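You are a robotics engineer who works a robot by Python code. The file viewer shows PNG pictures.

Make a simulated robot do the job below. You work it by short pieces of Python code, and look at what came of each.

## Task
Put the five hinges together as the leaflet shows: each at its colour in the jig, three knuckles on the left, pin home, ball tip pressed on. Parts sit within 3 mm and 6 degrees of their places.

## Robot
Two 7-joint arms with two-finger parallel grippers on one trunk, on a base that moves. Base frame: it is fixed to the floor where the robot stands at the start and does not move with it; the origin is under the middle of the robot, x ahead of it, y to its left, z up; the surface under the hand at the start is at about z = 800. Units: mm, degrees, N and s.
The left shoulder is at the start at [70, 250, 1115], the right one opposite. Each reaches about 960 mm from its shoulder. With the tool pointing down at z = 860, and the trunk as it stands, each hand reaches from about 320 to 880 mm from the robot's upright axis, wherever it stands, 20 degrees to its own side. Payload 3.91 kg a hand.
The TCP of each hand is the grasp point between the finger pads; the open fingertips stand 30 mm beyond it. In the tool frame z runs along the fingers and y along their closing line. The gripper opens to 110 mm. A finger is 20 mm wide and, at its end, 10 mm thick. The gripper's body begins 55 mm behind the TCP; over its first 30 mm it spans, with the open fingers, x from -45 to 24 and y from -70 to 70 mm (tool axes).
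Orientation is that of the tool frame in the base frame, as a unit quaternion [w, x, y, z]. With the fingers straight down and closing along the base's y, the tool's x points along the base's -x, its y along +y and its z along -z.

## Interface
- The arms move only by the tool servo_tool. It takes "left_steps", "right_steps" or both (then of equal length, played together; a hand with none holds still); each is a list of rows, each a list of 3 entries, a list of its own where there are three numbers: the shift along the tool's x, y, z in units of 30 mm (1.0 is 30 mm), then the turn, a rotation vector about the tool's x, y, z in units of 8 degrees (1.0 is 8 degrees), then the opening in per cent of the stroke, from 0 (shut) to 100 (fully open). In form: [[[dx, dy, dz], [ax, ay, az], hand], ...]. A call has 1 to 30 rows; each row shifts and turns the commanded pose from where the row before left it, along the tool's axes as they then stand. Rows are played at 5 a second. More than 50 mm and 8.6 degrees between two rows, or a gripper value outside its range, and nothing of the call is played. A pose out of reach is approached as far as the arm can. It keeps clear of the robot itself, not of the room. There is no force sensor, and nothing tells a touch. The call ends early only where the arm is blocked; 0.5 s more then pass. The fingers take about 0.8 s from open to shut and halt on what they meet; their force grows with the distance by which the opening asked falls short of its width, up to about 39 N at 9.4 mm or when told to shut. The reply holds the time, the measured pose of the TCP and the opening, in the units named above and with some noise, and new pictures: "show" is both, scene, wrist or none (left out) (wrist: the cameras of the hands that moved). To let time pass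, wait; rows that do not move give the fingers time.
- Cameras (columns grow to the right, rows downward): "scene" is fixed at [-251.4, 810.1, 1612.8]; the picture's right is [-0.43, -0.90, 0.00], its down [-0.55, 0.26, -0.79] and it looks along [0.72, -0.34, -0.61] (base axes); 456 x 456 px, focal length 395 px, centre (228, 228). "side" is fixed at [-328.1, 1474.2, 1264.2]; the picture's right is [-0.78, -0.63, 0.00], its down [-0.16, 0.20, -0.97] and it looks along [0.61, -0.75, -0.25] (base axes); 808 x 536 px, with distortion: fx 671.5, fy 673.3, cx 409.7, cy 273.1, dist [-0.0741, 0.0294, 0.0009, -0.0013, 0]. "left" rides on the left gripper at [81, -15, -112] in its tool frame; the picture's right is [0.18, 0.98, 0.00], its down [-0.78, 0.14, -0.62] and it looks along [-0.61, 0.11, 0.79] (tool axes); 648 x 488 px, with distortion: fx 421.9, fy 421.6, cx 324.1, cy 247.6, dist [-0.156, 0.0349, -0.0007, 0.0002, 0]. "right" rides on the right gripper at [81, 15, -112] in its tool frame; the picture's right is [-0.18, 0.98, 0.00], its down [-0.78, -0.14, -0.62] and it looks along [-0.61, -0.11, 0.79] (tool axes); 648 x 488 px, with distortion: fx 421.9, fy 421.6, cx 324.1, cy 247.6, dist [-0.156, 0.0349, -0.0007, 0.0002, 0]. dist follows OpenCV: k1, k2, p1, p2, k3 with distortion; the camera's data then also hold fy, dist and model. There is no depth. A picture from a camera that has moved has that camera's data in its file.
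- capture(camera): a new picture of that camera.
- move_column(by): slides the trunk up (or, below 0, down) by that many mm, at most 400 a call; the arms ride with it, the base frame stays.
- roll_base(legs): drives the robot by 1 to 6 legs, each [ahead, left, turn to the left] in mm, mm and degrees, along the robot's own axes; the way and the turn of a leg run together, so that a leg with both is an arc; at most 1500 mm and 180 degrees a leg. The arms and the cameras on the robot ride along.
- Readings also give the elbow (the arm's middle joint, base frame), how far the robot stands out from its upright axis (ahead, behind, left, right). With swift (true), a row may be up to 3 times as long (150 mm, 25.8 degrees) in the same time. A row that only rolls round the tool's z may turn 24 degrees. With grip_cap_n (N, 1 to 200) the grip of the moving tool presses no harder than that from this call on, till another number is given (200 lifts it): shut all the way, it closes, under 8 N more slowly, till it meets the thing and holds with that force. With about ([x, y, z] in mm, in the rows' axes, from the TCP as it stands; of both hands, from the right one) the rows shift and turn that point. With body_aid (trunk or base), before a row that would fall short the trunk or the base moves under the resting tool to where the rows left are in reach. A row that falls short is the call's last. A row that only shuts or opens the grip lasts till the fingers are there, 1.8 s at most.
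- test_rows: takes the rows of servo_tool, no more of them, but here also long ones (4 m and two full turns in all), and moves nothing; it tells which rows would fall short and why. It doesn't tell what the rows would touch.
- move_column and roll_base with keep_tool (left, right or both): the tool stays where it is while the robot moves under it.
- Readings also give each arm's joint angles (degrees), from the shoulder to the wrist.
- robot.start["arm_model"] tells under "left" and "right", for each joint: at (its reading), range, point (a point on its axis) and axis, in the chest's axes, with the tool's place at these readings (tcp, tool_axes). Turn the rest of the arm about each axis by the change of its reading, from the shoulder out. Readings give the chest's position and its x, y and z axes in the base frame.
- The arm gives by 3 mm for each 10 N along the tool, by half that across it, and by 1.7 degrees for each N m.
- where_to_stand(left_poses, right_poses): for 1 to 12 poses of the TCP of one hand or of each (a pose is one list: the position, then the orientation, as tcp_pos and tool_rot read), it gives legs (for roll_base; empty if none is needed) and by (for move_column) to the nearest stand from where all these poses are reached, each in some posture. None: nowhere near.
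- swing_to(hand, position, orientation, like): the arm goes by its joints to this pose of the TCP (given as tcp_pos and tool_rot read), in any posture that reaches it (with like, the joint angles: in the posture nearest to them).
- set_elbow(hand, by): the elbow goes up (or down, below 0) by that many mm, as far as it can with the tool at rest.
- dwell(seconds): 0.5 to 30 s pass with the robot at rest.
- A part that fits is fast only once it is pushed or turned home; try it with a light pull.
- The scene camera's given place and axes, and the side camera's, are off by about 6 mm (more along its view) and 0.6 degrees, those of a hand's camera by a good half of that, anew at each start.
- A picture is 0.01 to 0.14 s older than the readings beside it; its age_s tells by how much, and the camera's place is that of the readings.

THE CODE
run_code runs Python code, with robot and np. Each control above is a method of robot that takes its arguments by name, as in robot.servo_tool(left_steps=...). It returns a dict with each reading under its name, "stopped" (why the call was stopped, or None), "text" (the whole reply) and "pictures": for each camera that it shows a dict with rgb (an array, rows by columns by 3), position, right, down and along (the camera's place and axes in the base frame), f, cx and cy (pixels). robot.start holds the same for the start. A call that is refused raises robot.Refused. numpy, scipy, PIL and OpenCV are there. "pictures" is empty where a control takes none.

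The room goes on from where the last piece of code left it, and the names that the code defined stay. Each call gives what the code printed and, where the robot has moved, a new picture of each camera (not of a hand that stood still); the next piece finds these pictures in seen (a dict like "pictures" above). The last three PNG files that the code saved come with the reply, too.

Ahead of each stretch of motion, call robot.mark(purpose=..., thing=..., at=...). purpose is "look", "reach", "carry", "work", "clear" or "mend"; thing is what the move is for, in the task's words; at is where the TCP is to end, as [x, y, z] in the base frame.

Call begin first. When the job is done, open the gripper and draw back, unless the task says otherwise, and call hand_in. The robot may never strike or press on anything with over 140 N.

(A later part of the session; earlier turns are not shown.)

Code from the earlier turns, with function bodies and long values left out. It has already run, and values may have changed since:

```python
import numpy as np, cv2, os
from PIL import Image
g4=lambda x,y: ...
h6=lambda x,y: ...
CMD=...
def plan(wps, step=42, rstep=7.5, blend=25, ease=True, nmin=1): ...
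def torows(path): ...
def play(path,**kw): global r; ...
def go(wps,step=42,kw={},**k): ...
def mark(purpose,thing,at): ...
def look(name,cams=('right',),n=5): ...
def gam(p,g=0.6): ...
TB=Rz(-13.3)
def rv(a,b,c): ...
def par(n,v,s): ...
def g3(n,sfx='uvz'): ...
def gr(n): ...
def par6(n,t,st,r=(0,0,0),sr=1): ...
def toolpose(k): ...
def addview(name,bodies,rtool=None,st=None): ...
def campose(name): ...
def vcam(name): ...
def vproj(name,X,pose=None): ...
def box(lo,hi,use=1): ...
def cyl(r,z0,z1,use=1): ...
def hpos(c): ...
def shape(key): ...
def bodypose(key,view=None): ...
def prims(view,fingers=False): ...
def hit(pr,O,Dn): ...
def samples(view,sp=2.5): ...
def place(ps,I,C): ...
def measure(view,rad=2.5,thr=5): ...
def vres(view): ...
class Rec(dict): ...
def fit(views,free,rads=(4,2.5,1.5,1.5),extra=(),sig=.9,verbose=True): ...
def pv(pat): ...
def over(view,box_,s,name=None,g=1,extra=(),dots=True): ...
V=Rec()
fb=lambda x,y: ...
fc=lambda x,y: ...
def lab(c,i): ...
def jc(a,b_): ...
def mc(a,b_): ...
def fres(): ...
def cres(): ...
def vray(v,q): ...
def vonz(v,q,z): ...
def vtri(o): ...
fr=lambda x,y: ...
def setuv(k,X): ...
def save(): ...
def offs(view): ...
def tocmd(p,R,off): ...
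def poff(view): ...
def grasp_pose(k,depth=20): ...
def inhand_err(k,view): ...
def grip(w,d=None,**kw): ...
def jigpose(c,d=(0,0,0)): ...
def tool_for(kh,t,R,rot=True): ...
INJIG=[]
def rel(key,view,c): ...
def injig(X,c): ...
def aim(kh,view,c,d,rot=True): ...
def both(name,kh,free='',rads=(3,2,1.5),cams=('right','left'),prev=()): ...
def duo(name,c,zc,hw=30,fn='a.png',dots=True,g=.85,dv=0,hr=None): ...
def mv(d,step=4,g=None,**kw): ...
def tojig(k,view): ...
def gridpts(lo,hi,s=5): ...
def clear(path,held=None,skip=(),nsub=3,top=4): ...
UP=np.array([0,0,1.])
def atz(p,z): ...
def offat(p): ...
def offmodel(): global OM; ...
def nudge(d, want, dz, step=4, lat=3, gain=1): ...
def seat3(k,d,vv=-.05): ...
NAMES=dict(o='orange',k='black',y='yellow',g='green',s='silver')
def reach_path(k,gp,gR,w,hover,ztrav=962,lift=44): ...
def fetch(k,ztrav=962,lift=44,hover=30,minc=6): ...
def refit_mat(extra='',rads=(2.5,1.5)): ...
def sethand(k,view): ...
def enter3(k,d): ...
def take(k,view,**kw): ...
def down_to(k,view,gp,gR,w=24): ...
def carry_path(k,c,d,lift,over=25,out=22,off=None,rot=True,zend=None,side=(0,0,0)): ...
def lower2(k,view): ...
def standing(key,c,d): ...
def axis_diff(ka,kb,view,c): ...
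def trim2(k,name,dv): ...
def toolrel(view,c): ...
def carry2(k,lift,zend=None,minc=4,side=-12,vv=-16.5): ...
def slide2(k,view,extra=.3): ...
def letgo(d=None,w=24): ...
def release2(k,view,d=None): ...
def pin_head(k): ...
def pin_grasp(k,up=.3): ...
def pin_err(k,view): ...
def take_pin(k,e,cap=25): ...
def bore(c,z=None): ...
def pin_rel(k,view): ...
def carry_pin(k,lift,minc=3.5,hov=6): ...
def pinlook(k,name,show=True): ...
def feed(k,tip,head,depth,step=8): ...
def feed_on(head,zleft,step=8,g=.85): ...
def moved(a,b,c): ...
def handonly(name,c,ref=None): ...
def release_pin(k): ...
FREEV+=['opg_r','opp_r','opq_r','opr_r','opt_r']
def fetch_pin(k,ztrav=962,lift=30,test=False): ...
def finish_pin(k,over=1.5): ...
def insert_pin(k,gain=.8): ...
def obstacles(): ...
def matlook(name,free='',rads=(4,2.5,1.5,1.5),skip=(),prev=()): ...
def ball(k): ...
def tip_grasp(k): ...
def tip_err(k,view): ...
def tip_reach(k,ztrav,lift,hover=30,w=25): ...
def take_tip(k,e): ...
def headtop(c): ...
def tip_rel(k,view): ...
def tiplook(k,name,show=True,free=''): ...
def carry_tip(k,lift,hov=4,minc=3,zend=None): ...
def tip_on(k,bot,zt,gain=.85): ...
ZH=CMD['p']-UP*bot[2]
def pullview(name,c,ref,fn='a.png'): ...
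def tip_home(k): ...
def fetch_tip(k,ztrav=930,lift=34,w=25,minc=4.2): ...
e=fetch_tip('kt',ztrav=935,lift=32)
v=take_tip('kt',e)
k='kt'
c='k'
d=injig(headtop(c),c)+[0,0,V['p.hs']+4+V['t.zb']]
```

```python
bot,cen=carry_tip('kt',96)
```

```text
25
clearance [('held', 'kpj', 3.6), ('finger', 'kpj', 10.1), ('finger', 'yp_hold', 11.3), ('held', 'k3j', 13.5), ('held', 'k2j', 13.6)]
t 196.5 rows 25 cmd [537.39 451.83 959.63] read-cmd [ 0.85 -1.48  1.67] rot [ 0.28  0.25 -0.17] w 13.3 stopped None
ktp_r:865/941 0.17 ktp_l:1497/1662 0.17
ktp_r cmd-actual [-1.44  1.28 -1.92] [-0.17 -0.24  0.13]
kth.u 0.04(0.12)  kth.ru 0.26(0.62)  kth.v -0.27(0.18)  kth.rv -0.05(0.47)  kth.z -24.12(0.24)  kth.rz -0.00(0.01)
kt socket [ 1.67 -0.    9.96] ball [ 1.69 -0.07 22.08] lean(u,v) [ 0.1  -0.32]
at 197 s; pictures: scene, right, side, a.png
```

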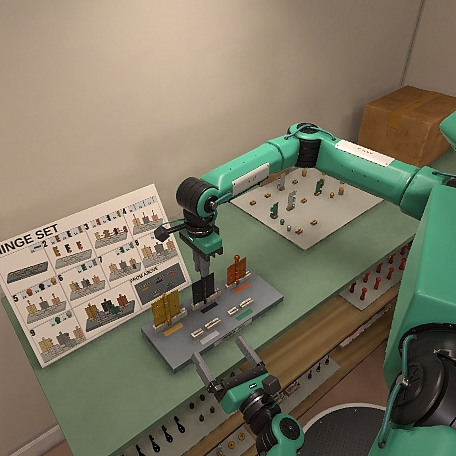

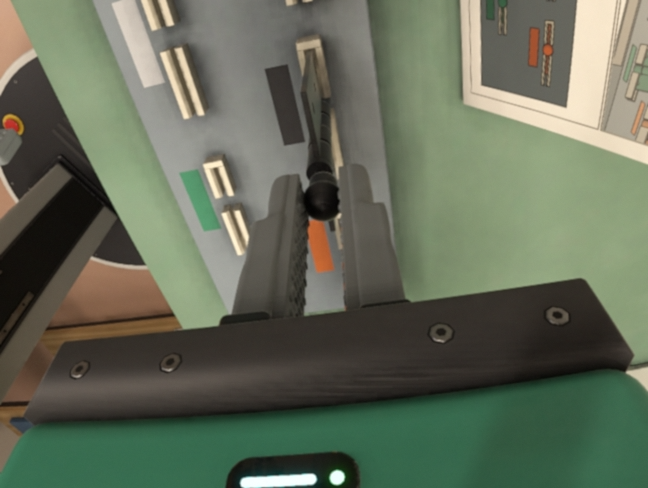

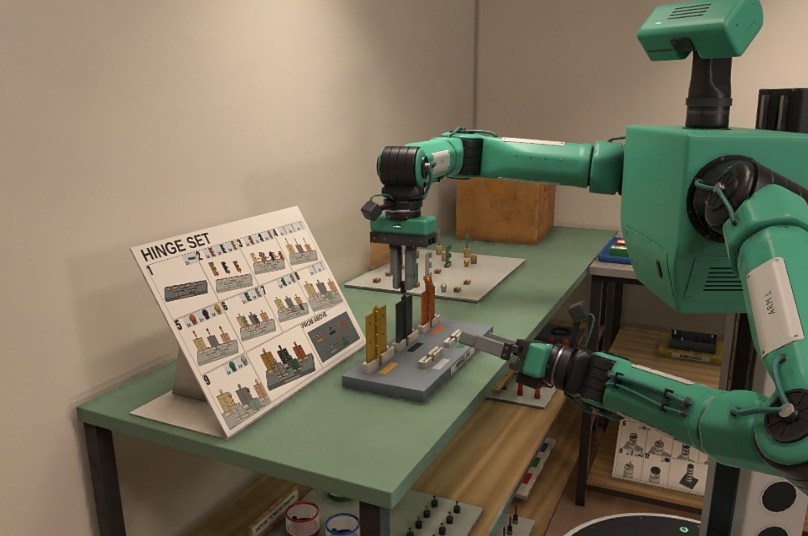

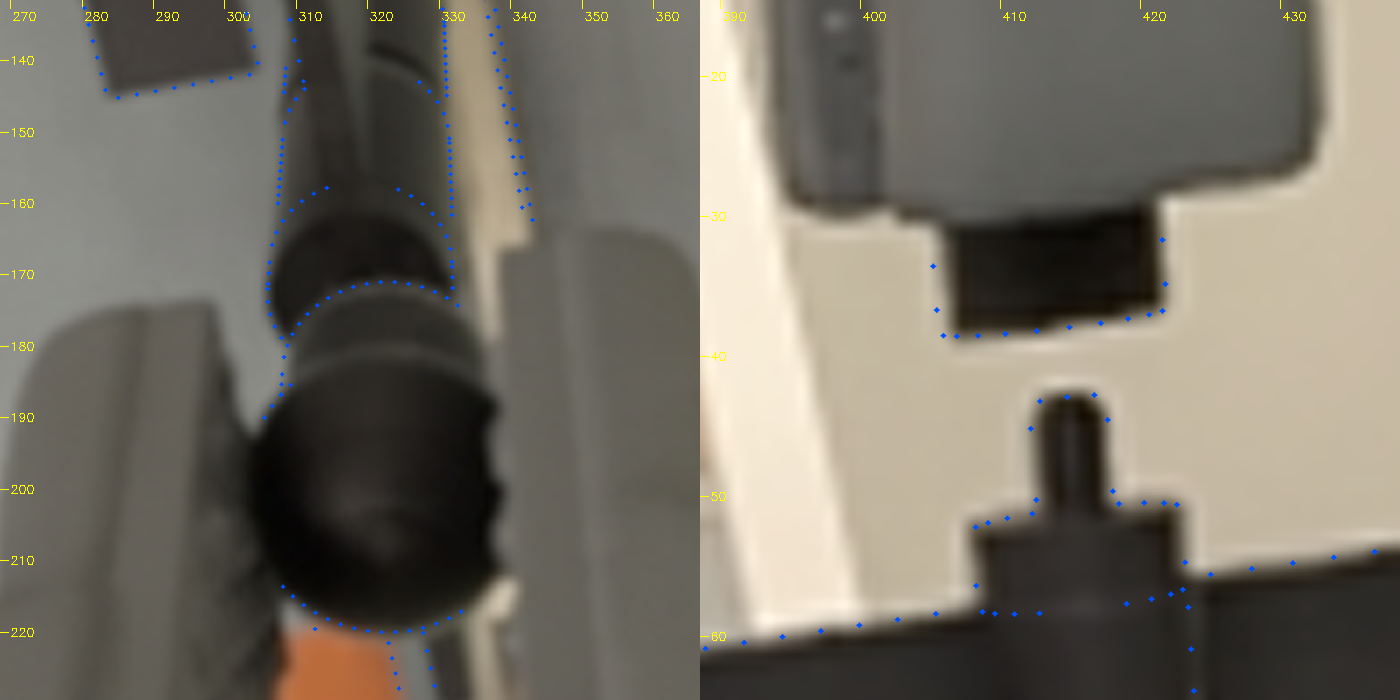

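```python
tip_on('kt',bot,3);bot,cen=tiplook('kt','ktq')
```

```text
t 197.5 rows 4 cmd [535.98 451.83 952.67] read-cmd [-0.09 -1.43  2.33] rot [ 0.28  0.25 -0.17] w 13.3 stopped None
ktq_r:872/947 0.17 ktq_l:1513/1659 0.18
ktq_r cmd-actual [-0.47  1.75 -2.67] [-0.19 -0.23  0.17]
kth.u 0.10(0.12)  kth.ru 0.30(0.61)  kth.v -0.26(0.17)  kth.rv -0.14(0.47)  kth.z -24.14(0.23)  kth.rz -0.00(0.01)
kt socket [-0.42 -0.27  3.67] ball [-0.42 -0.36 15.79] lean(u,v) [-0.01 -0.39]
at 197 s; pictures: scene, right, side, a.png
```

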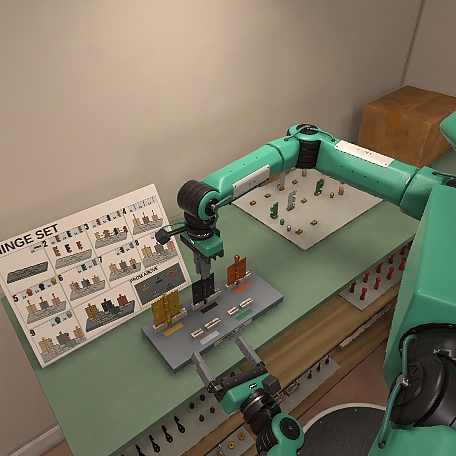

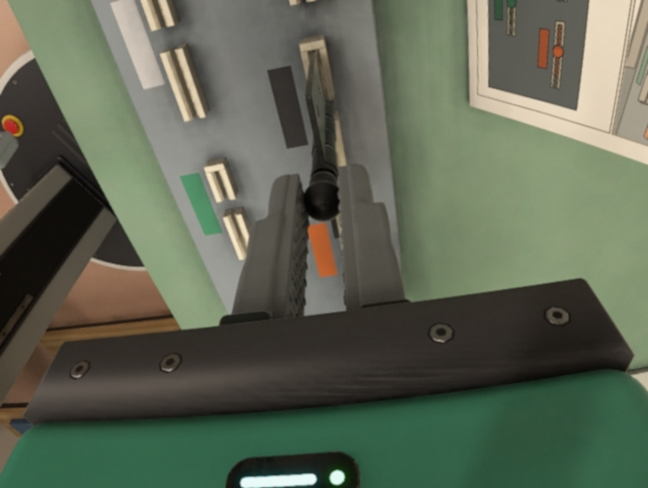

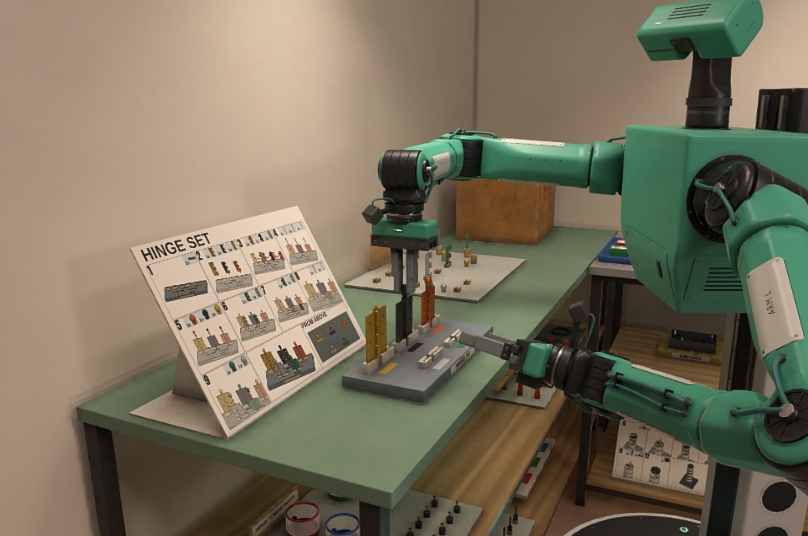

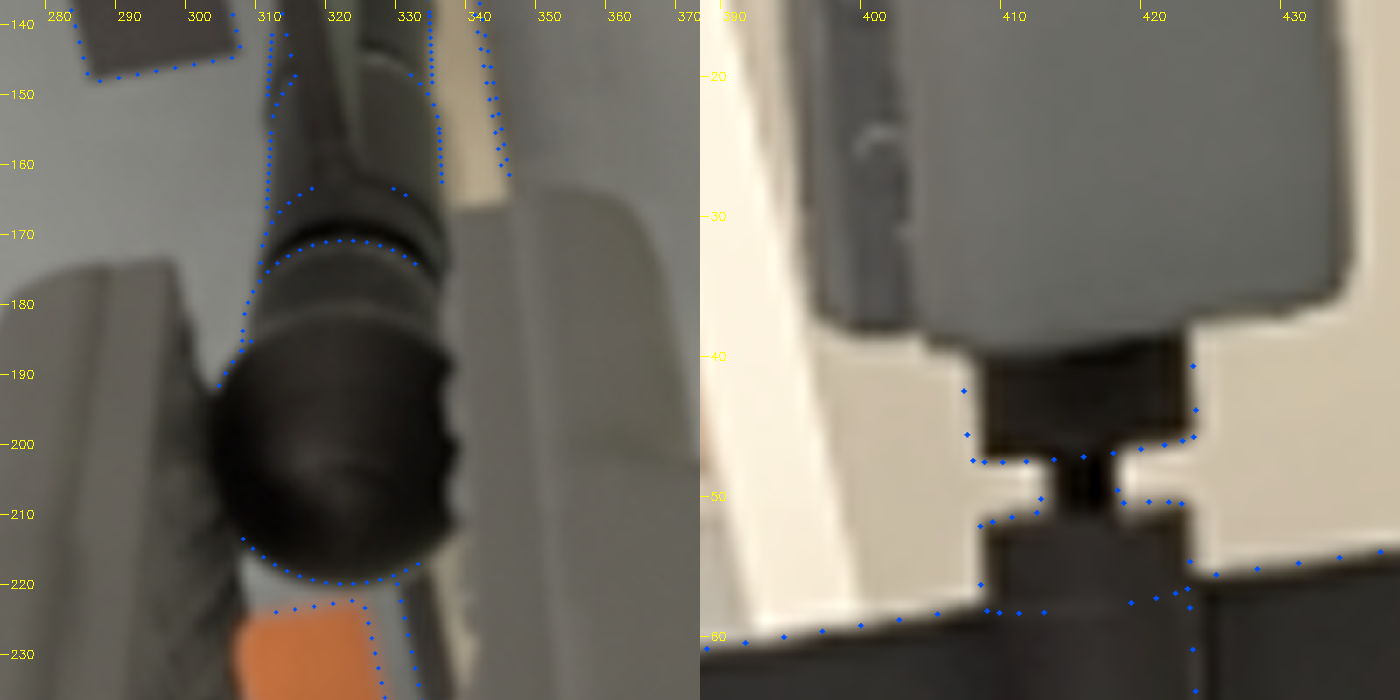

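```python
def tip_press(k,bot):
    global ZH
    ZH=CMD['p']-UP*bot[2];mark('work',NAMES[k[0]]+' ball tip',ZH)
    go([(ZH-UP*7.5,None,None,2.5)]);return tiplook(k,k+'r')
bot,cen=tip_press('kt',bot)
```

```text
t 198.7 rows 6 cmd [535.98 451.83 941.5 ] read-cmd [-0.37 -2.6  10.8 ] rot [ 0.49 -0.02 -0.17] w 13.3 stopped None
ktr_r:870/953 0.18 ktr_l:1520/1640 0.18
ktr_r cmd-actual [ -0.24   1.72 -10.8 ] [-0.46 -0.01  0.16]
kth.u 0.04(0.12)  kth.ru -0.06(0.66)  kth.v -0.45(0.20)  kth.rv -0.11(0.47)  kth.z -24.16(0.28)  kth.rz 0.00(0.01)
kt socket [-0.57 -0.39  0.79] ball [-0.61 -0.46 12.91] lean(u,v) [-0.2 -0.3]
at 199 s; pictures: scene, right, side, a.png
```

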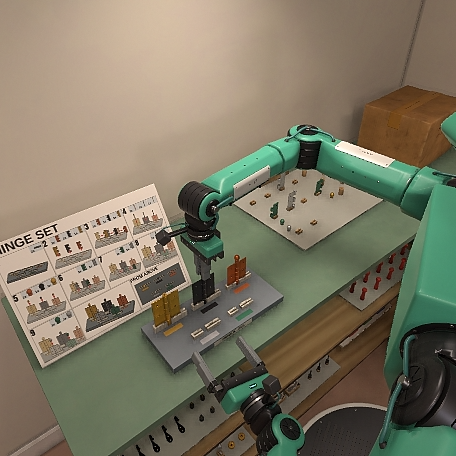

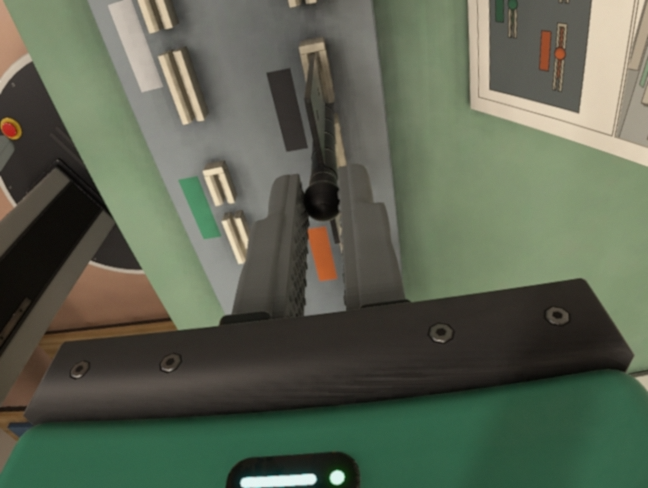

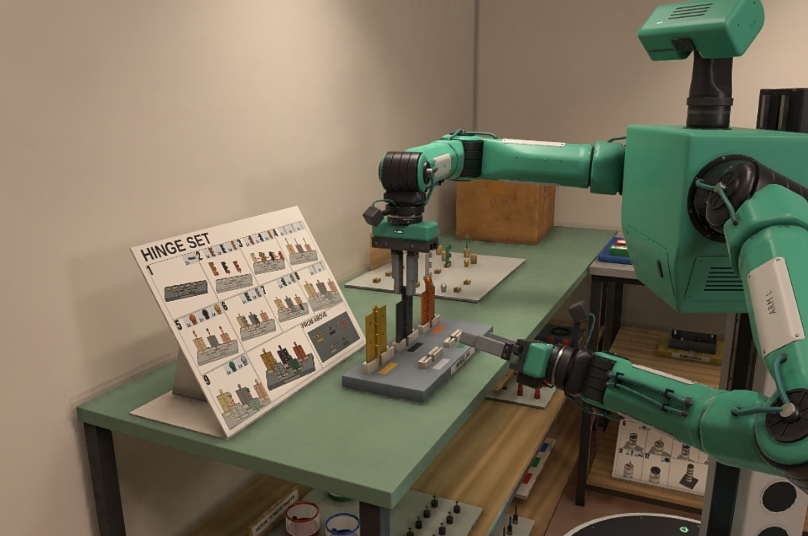

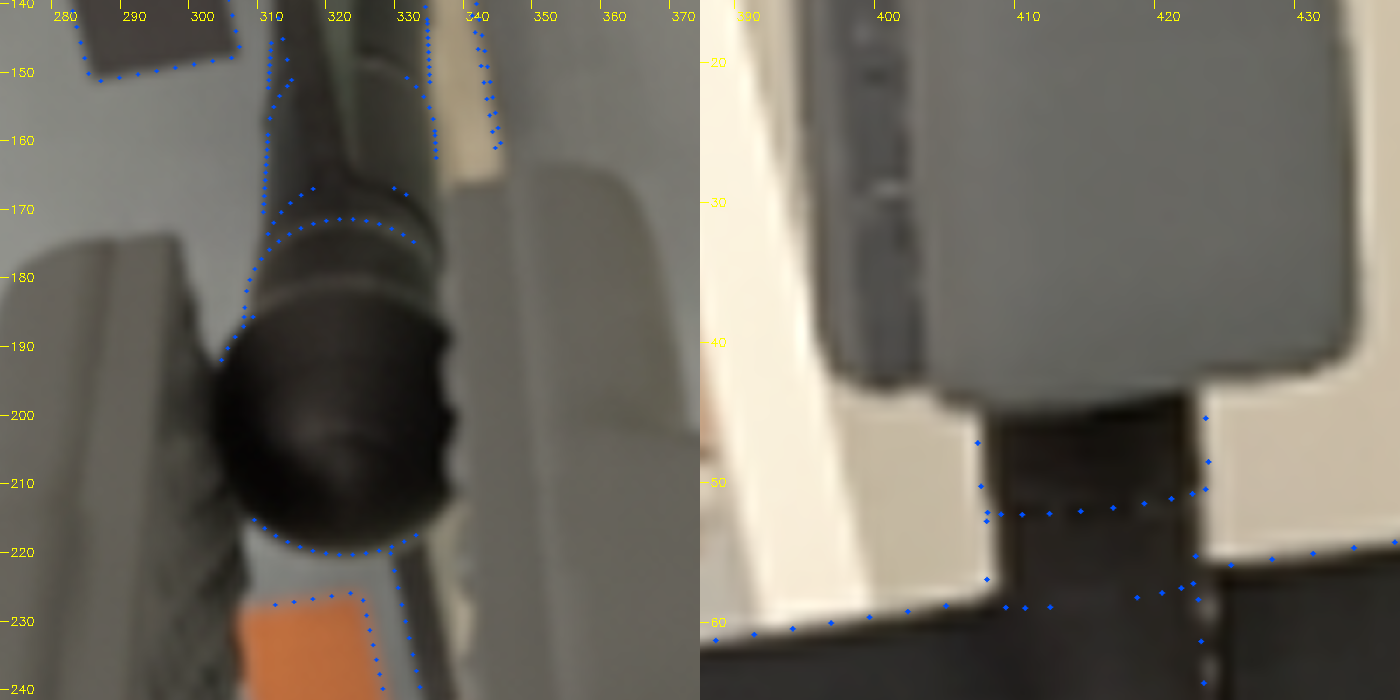

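```python
def tip_pull(k,h=3.8):
    mark('work',NAMES[k[0]]+' ball tip',ZH+UP*h);go([(ZH+UP*h,None,None,4)]);look(k+'s',('right','left'));pullview(k+'s',k[0],k+'r')
tip_pull('kt',4.3)
```

```text
t 199.9 rows 4 cmd [535.98 451.83 953.3 ] read-cmd [-0.04 -3.39  2.9 ] rot [ 0.28  0.25 -0.01] w 13.3 stopped None
at 200 s; pictures: scene, side, a.png
```

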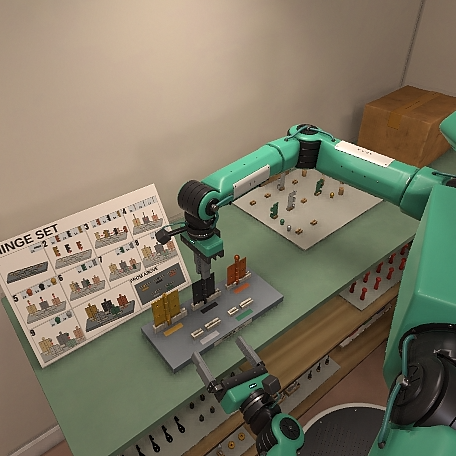

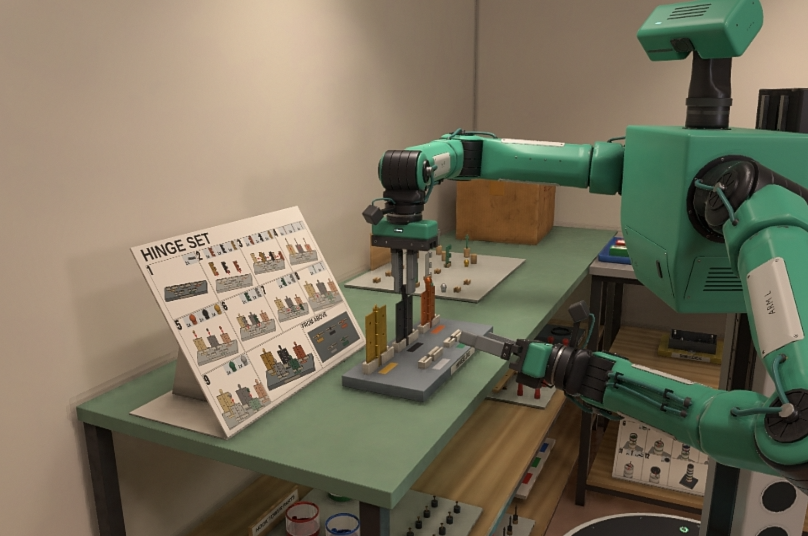

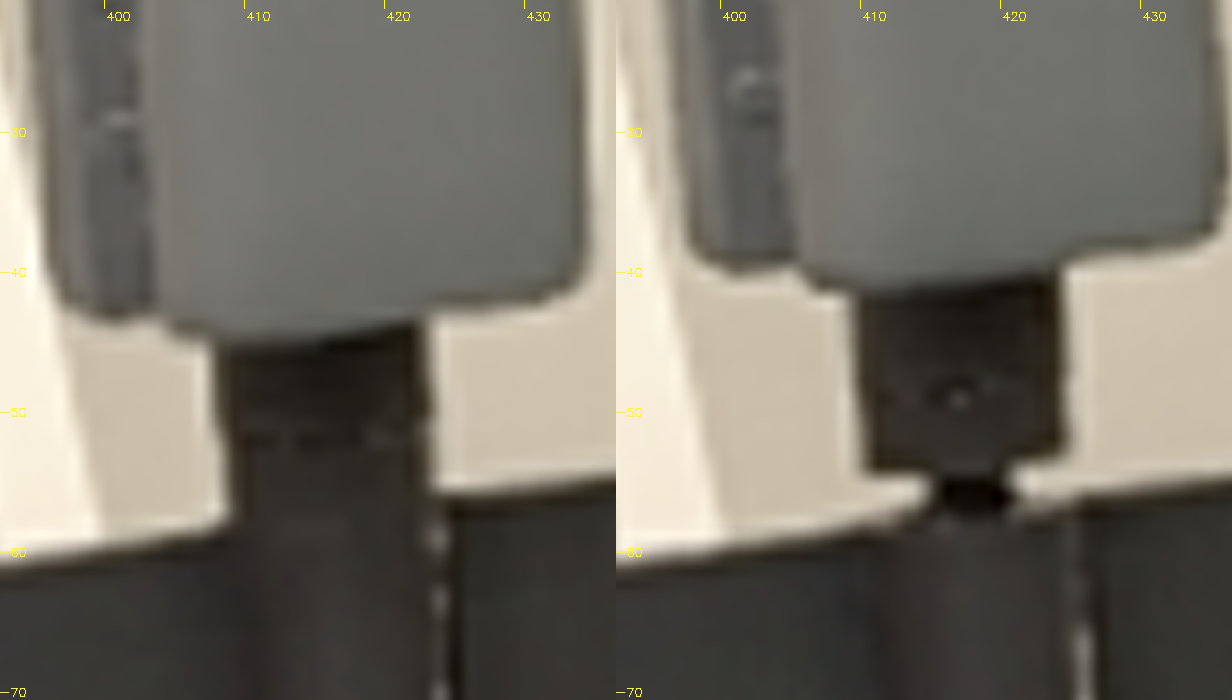

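```python
tip_home('kt');INJIG.append('ktj');pullview('ktt','k','ktr')
for lift,zt in((28,935),(32,935)):
    path,cp=tip_reach('yt',zt,lift);print(lift,zt,len(path),TB@cp);clear(path,top=6)
```

```text
t 200.6 rows 3 cmd [535.98 451.83 947.5 ] read-cmd [ 0.46 -2.59  5.3 ] rot [ 0.19  0.18 -0.01] w 13.3 stopped None
t 201.4 rows 1 cmd [535.98 451.83 947.5 ] read-cmd [-0.06 -2.16  1.4 ] rot [ 0.03  0.2  -0.17] w 25.4 stopped None
28 935 22 [ 666.97 -222.51  845.36]
clearance [('finger', 'ktj', 4.3), ('finger', 'kpj', 10.0), ('finger', 'g3', 13.0), ('finger', 'k3j', 13.4), ('finger', 'k2j', 16.0), ('finger', 'yt', 21.8)]
32 935 22 [ 666.97 -222.51  845.36]
clearance [('finger', 'ktj', 4.3), ('finger', 'kpj', 10.0), ('finger', 'g3', 13.0), ('finger', 'k3j', 13.5), ('finger', 'k2j', 16.1), ('finger', 'yt', 21.8)]
at 201 s; pictures: scene, right, side, a.png
```

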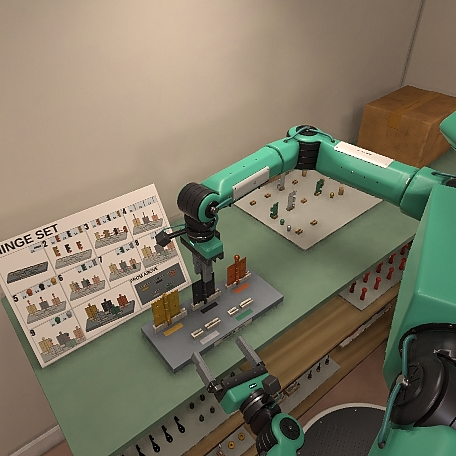

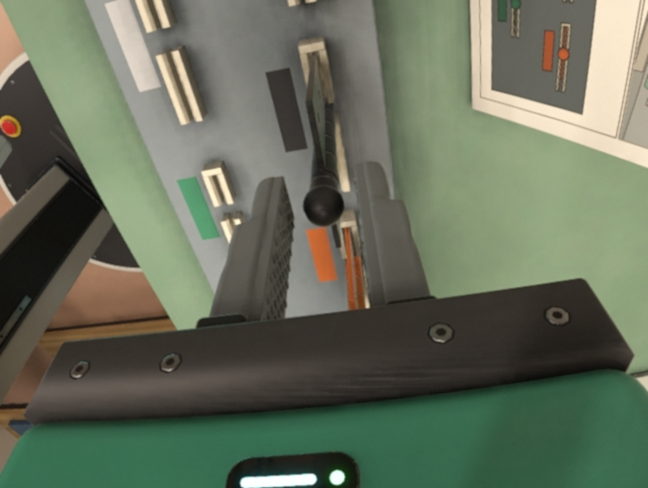

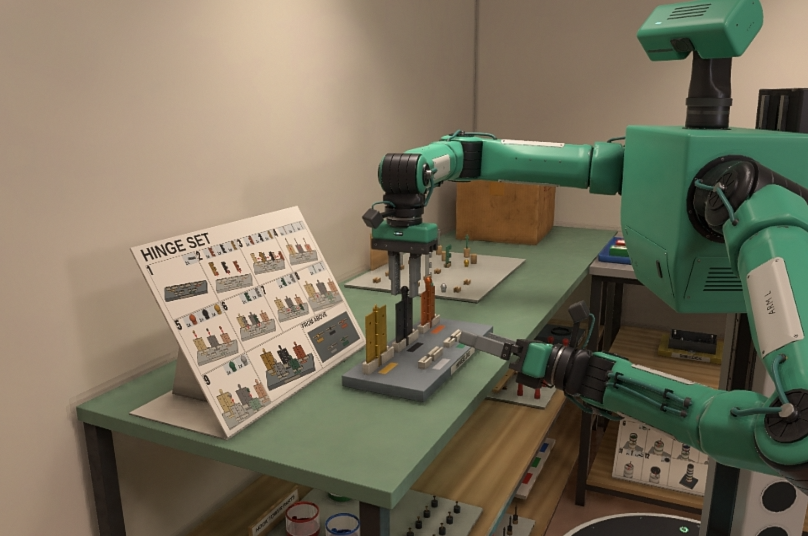

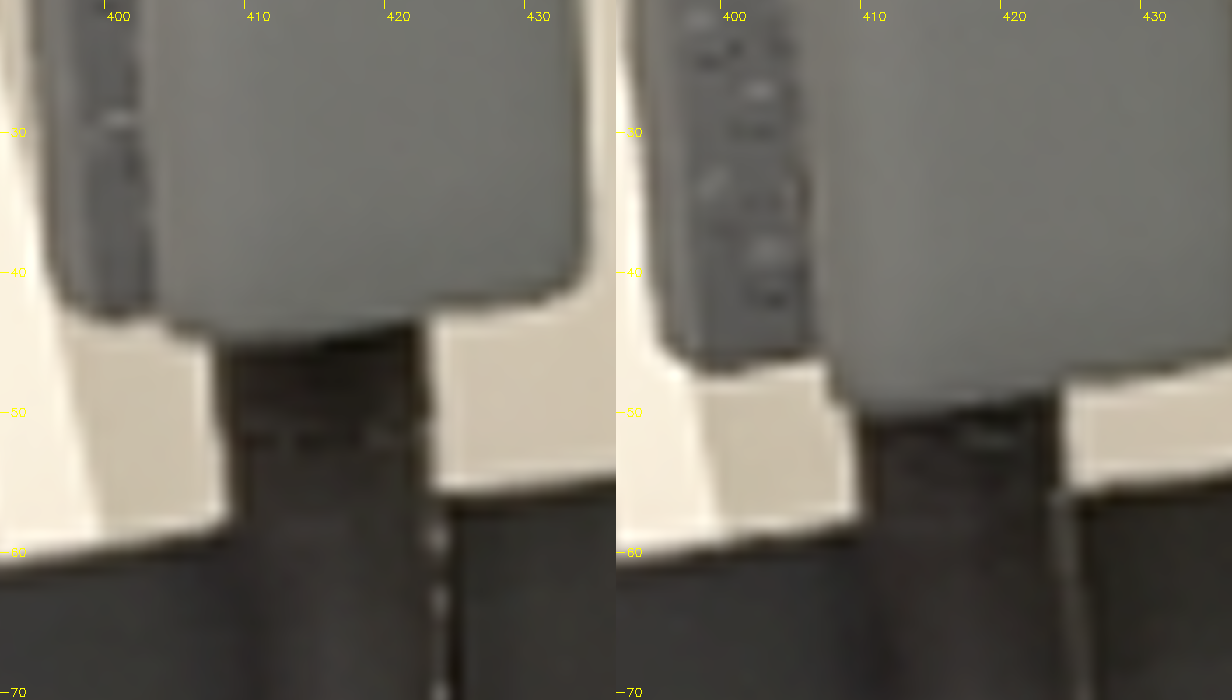

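```python
e=fetch_tip('yt',ztrav=935,lift=32,minc=4)
```

```text
clearance [('finger', 'ktj', 4.3), ('finger', 'kpj', 10.0), ('finger', 'g3', 13.0), ('finger', 'k3j', 13.5)]
t 206.7 rows 22 cmd [ 666.97 -222.51  875.36] read-cmd [ 2.19 -0.41 -0.36] rot [ 0.19  0.18 -0.17] w 25.4 stopped None
yth_r:282/287 0.24
yth_r cmd-actual [-1.82  1.01  1.01] [-0.18 -0.27  0.09]
yt.u 667.76(0.13)  yt.v -223.25(0.17)
clearance [('finger', 'yt', 3.5), ('finger', 'g3', 13.0), ('finger', 'g3_hold', 22.6), ('finger', 'op_hold', 26.3)]
t 207.8 rows 4 cmd [ 666.44 -222.49  845.99] read-cmd [ 3.06 -1.23 -0.59] rot [ 0.16  0.35 -0.28] w 25.4 stopped None
ytg_r:309/317 0.24 yth_r:281/287 0.25
ytg_r cmd-actual [-2.01  1.09  0.53] [-0.19 -0.43  0.19]
tool - wanted [ 0.6  -0.24 -0.15] [ 0.05  0.24 -0.2 ]
at 208 s; pictures: scene, right, side, a.png
```

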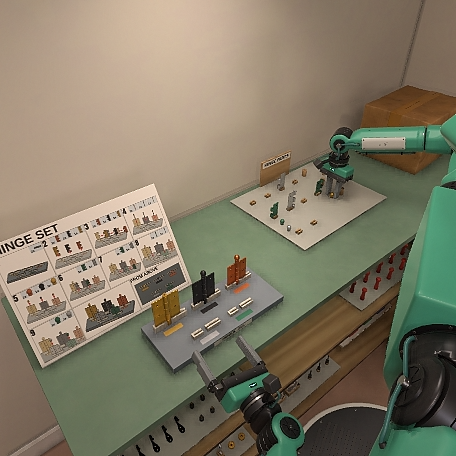

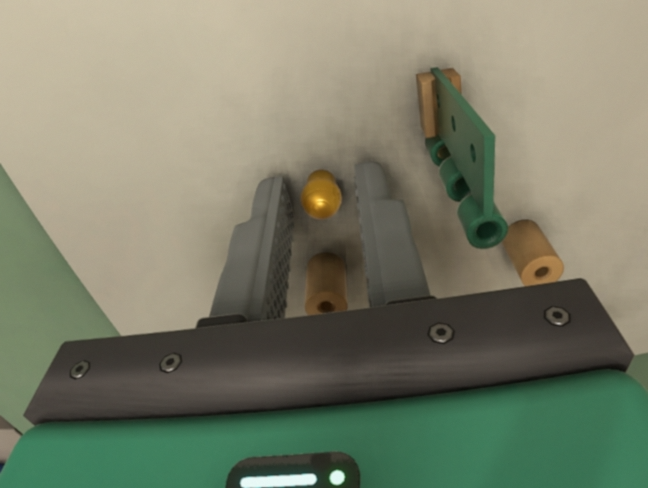

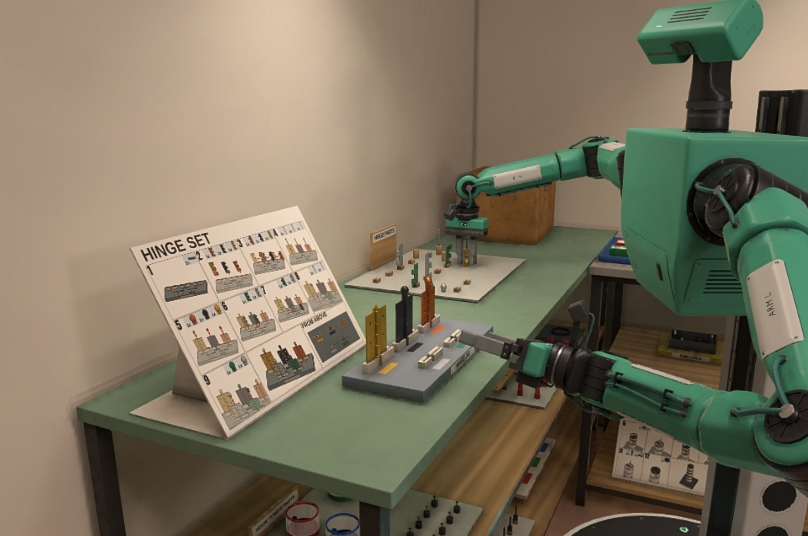

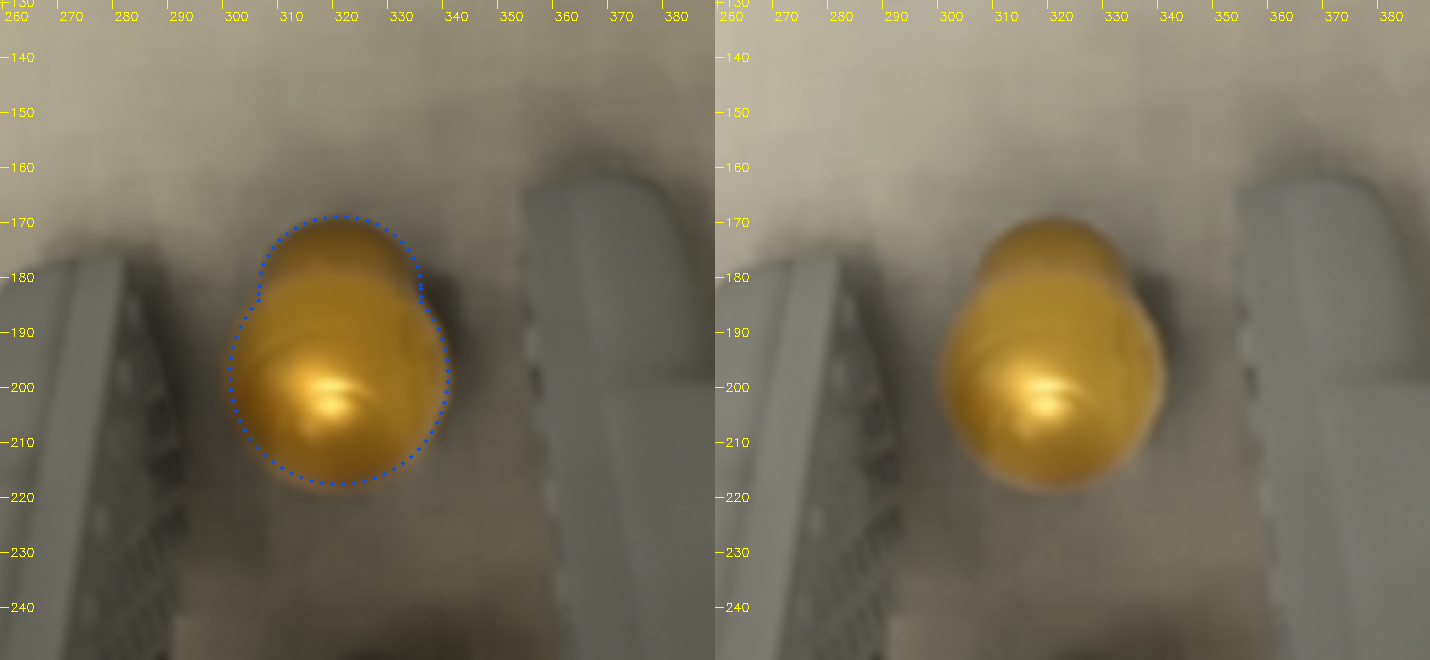

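```python
def tip_taken(k,e,opts):
    v=take_tip(k,e);par(k+'h.ru',0,.7);par(k+'h.rv',0,.5)
    Image.fromarray(np.hstack([over(v,(260,130,390,250),5.5),over(v,(260,130,390,250),5.5,dots=False,g=.8)])).save('a.png')
    c=k[0];d=injig(headtop(c),c)+[0,0,V['p.hs']+4+V['t.zb']]
    for lift,zend in opts:
        path,cp=carry_path(k,c,d,lift,over=18,out=14,off=offat(jigpose(c,d+[0,0,25])[0]),rot=False,zend=zend);print(lift,zend,len(path),TB@cp)
        clear(path,k+'h',skip=('mat',),top=8)
tip_taken('yt',e*1.1,((96,None),(110,990)))
```

```text
t 208.6 rows 2 cmd [ 665.91 -222.28  846.11] read-cmd [ 1.36 -0.39 -0.01] rot [0.16 0.35 0.21] w 13.1 stopped None
ytc_r:238/243 0.22
ytc_r cmd-actual [-1.91  1.23  0.64] [-0.1  -0.4  -0.18]
ball in hand [  0.11   0.19 -25.23]
ytc_r:276/281 0.23
yth.u 0.02(0.17)  yth.ru -1.76(1.44)  yth.v 0.24(0.32)  yth.rv 0.45(1.22)  yth.z -25.19(0.44)  yth.rz -0.00(0.01)
96 None 27 [537.56 561.14 970.21]
clearance [('held', 'ypj', 3.2), ('finger', 'ypj', 10.5), ('held', 'y3j', 13.3), ('held', 'y2j', 13.4), ('held', 'ktj', 20.5), ('finger', 'y3j', 20.6), ('finger', 'y2j', 20.7), ('finger', 'g3', 25.4)]
110 990 27 [537.56 561.14 970.21]
clearance [('held', 'ypj', 3.2), ('finger', 'ypj', 10.5), ('held', 'y3j', 13.3), ('held', 'y2j', 13.4), ('finger', 'y3j', 20.6), ('finger', 'y2j', 20.7), ('held', 'ktj', 22.1), ('finger', 'g3', 25.4)]
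at 209 s; pictures: scene, right, side, a.png
```

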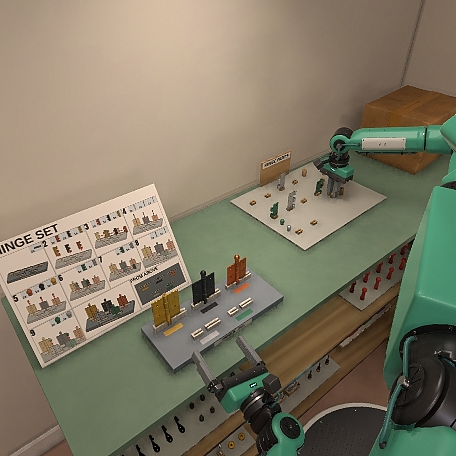

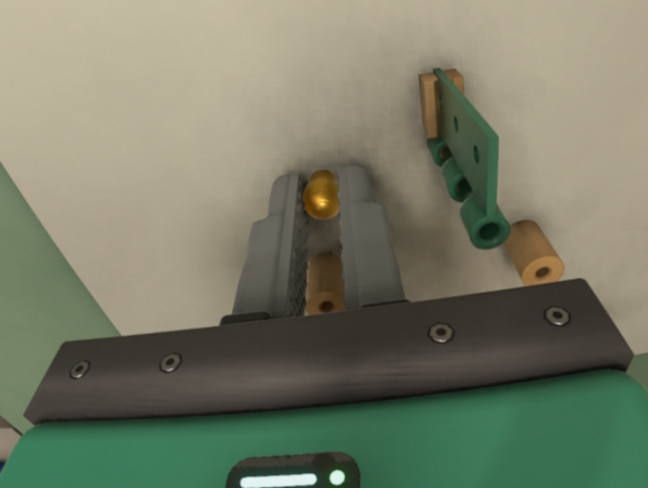

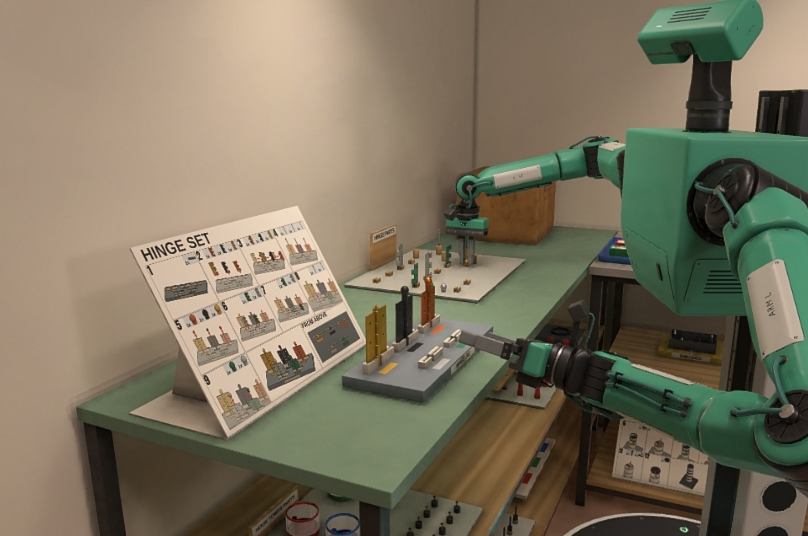

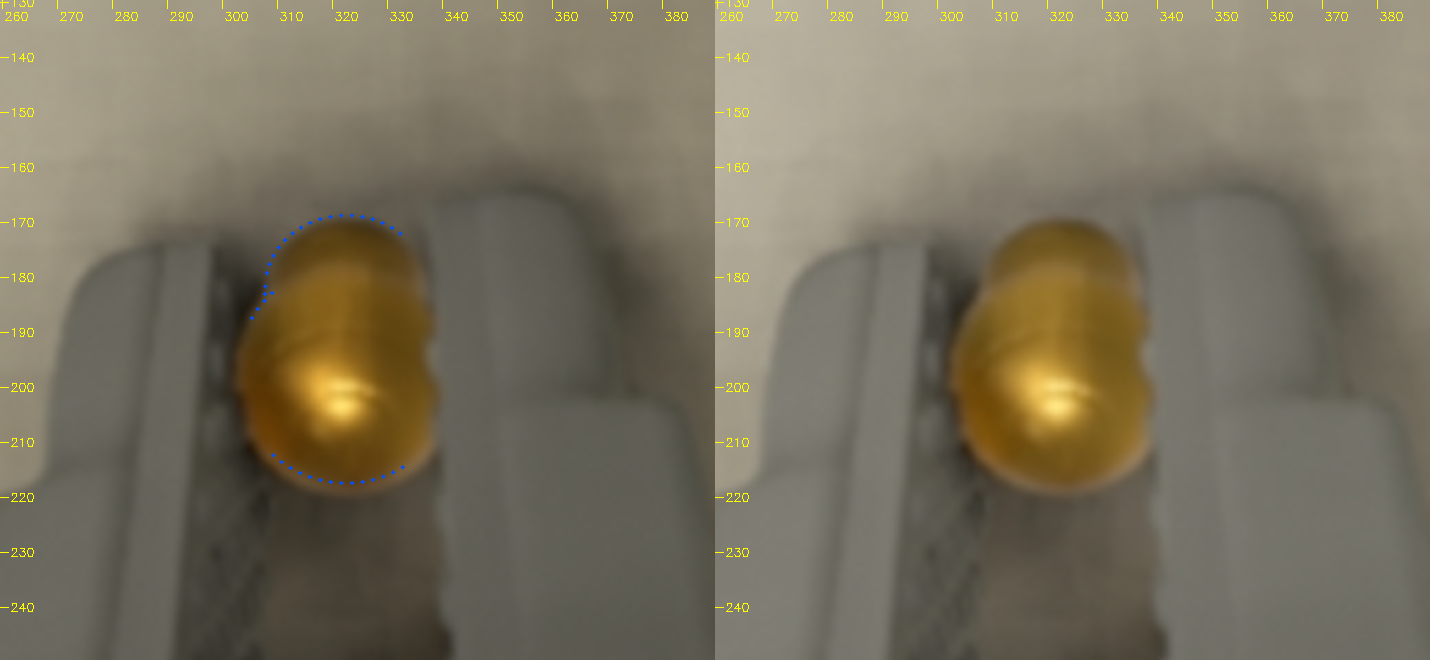

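```python
bot,cen=carry_tip('yt',100)
```

```text
27
clearance [('held', 'ypj', 3.2), ('finger', 'ypj', 10.5), ('held', 'y3j', 13.3), ('held', 'y2j', 13.4), ('held', 'ktj', 20.4)]
t 214.7 rows 27 cmd [537.56 561.14 970.21] read-cmd [ 0.46 -2.63  2.09] rot [-0.06  0.12  0.31] w 13.0 stopped None
ytp_r:666/731 0.20 ytp_l:1579/1695 0.21
ytp_r cmd-actual [-0.9   2.01 -2.86] [ 0.09 -0.03 -0.26]
yth.u 0.10(0.13)  yth.ru 0.06(0.64)  yth.v 0.28(0.19)  yth.rv -0.02(0.47)  yth.z -25.10(0.26)  yth.rz -0.00(0.01)
yt socket [ 1.46 -0.9  10.18] ball [ 1.44 -0.87 22.3 ] lean(u,v) [-0.09  0.13]
at 215 s; pictures: scene, right, side, a.png
```

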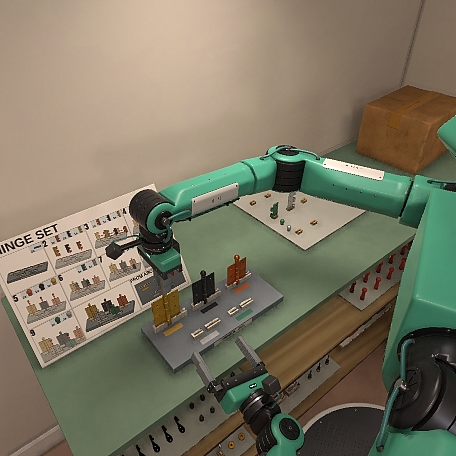

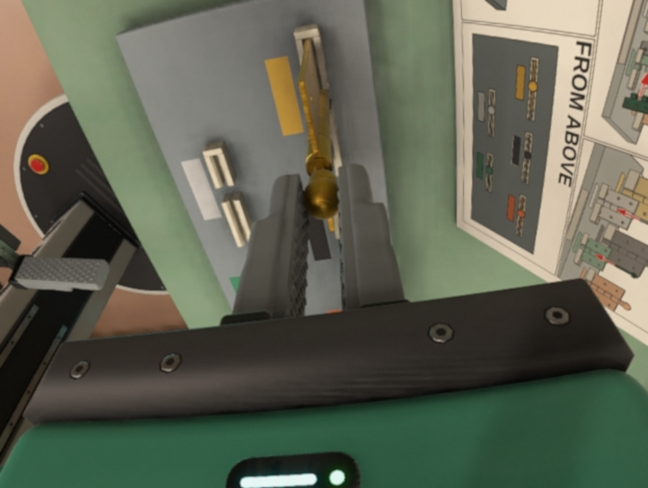

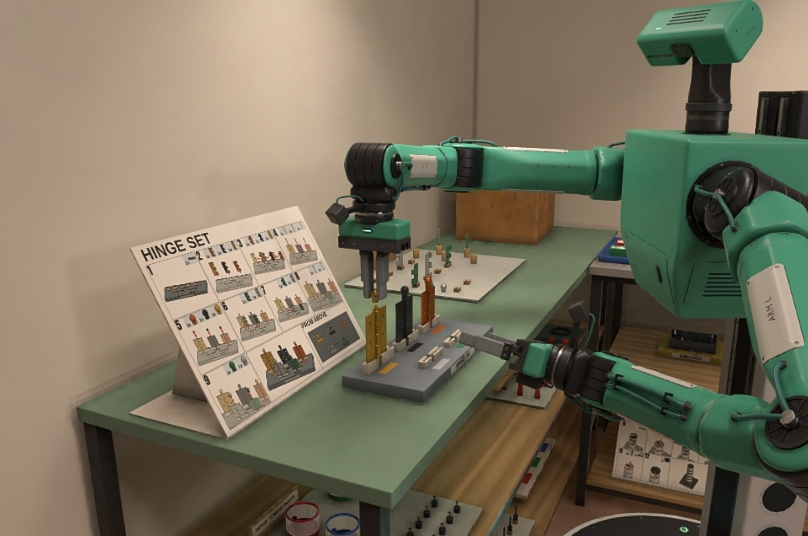

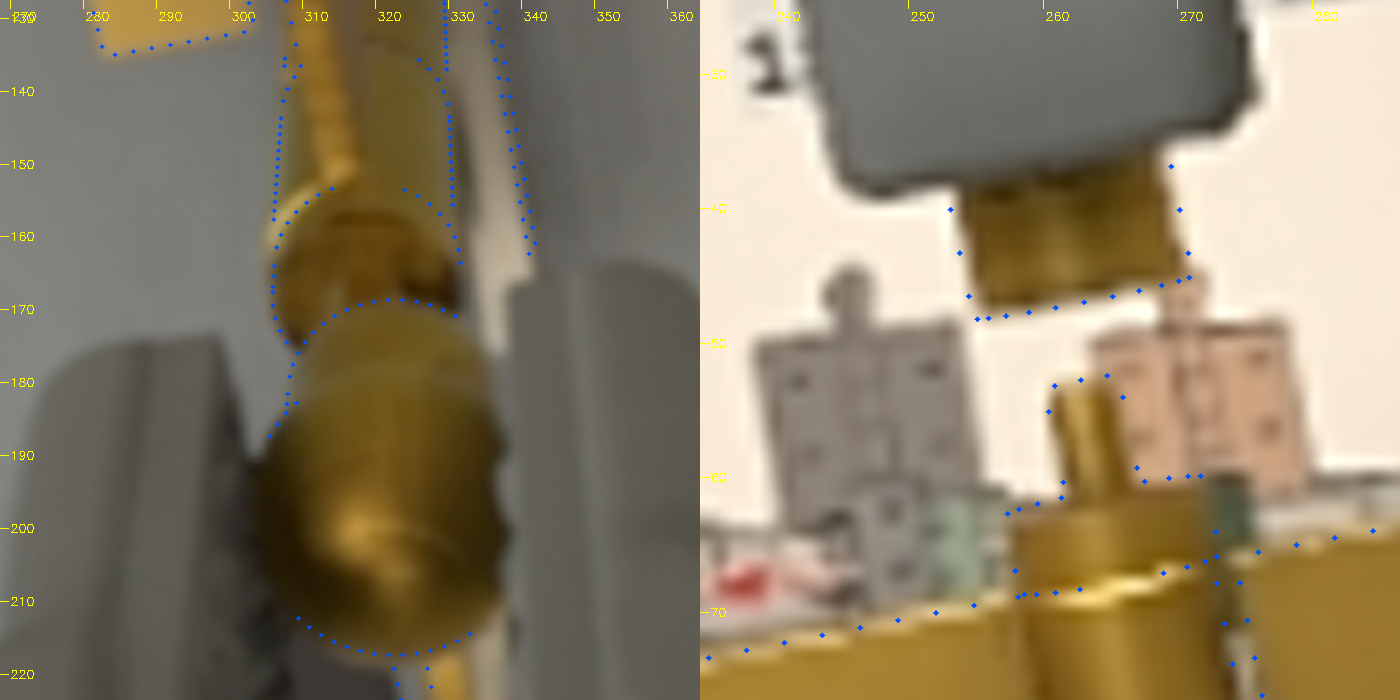

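```python
tip_on('yt',bot,3,gain=.75);bot,cen=tiplook('yt','ytq')
```

```text
t 216.0 rows 5 cmd [536.46 561.81 963.03] read-cmd [ 2.76 -2.14  2.57] rot [-0.06  0.12  0.31] w 13.0 stopped None
ytq_r:680/743 0.20 ytq_l:1579/1691 0.21
ytq_r cmd-actual [-1.23  1.77 -2.87] [ 0.07 -0.08 -0.23]
yth.u 0.07(0.14)  yth.ru 0.07(0.63)  yth.v 0.17(0.19)  yth.rv 0.00(0.47)  yth.z -25.24(0.27)  yth.rz -0.00(0.01)
yt socket [ 0.67 -0.13  2.76] ball [ 0.67 -0.11 14.88] lean(u,v) [-0.01  0.1 ]
at 216 s; pictures: scene, right, side, a.png
```

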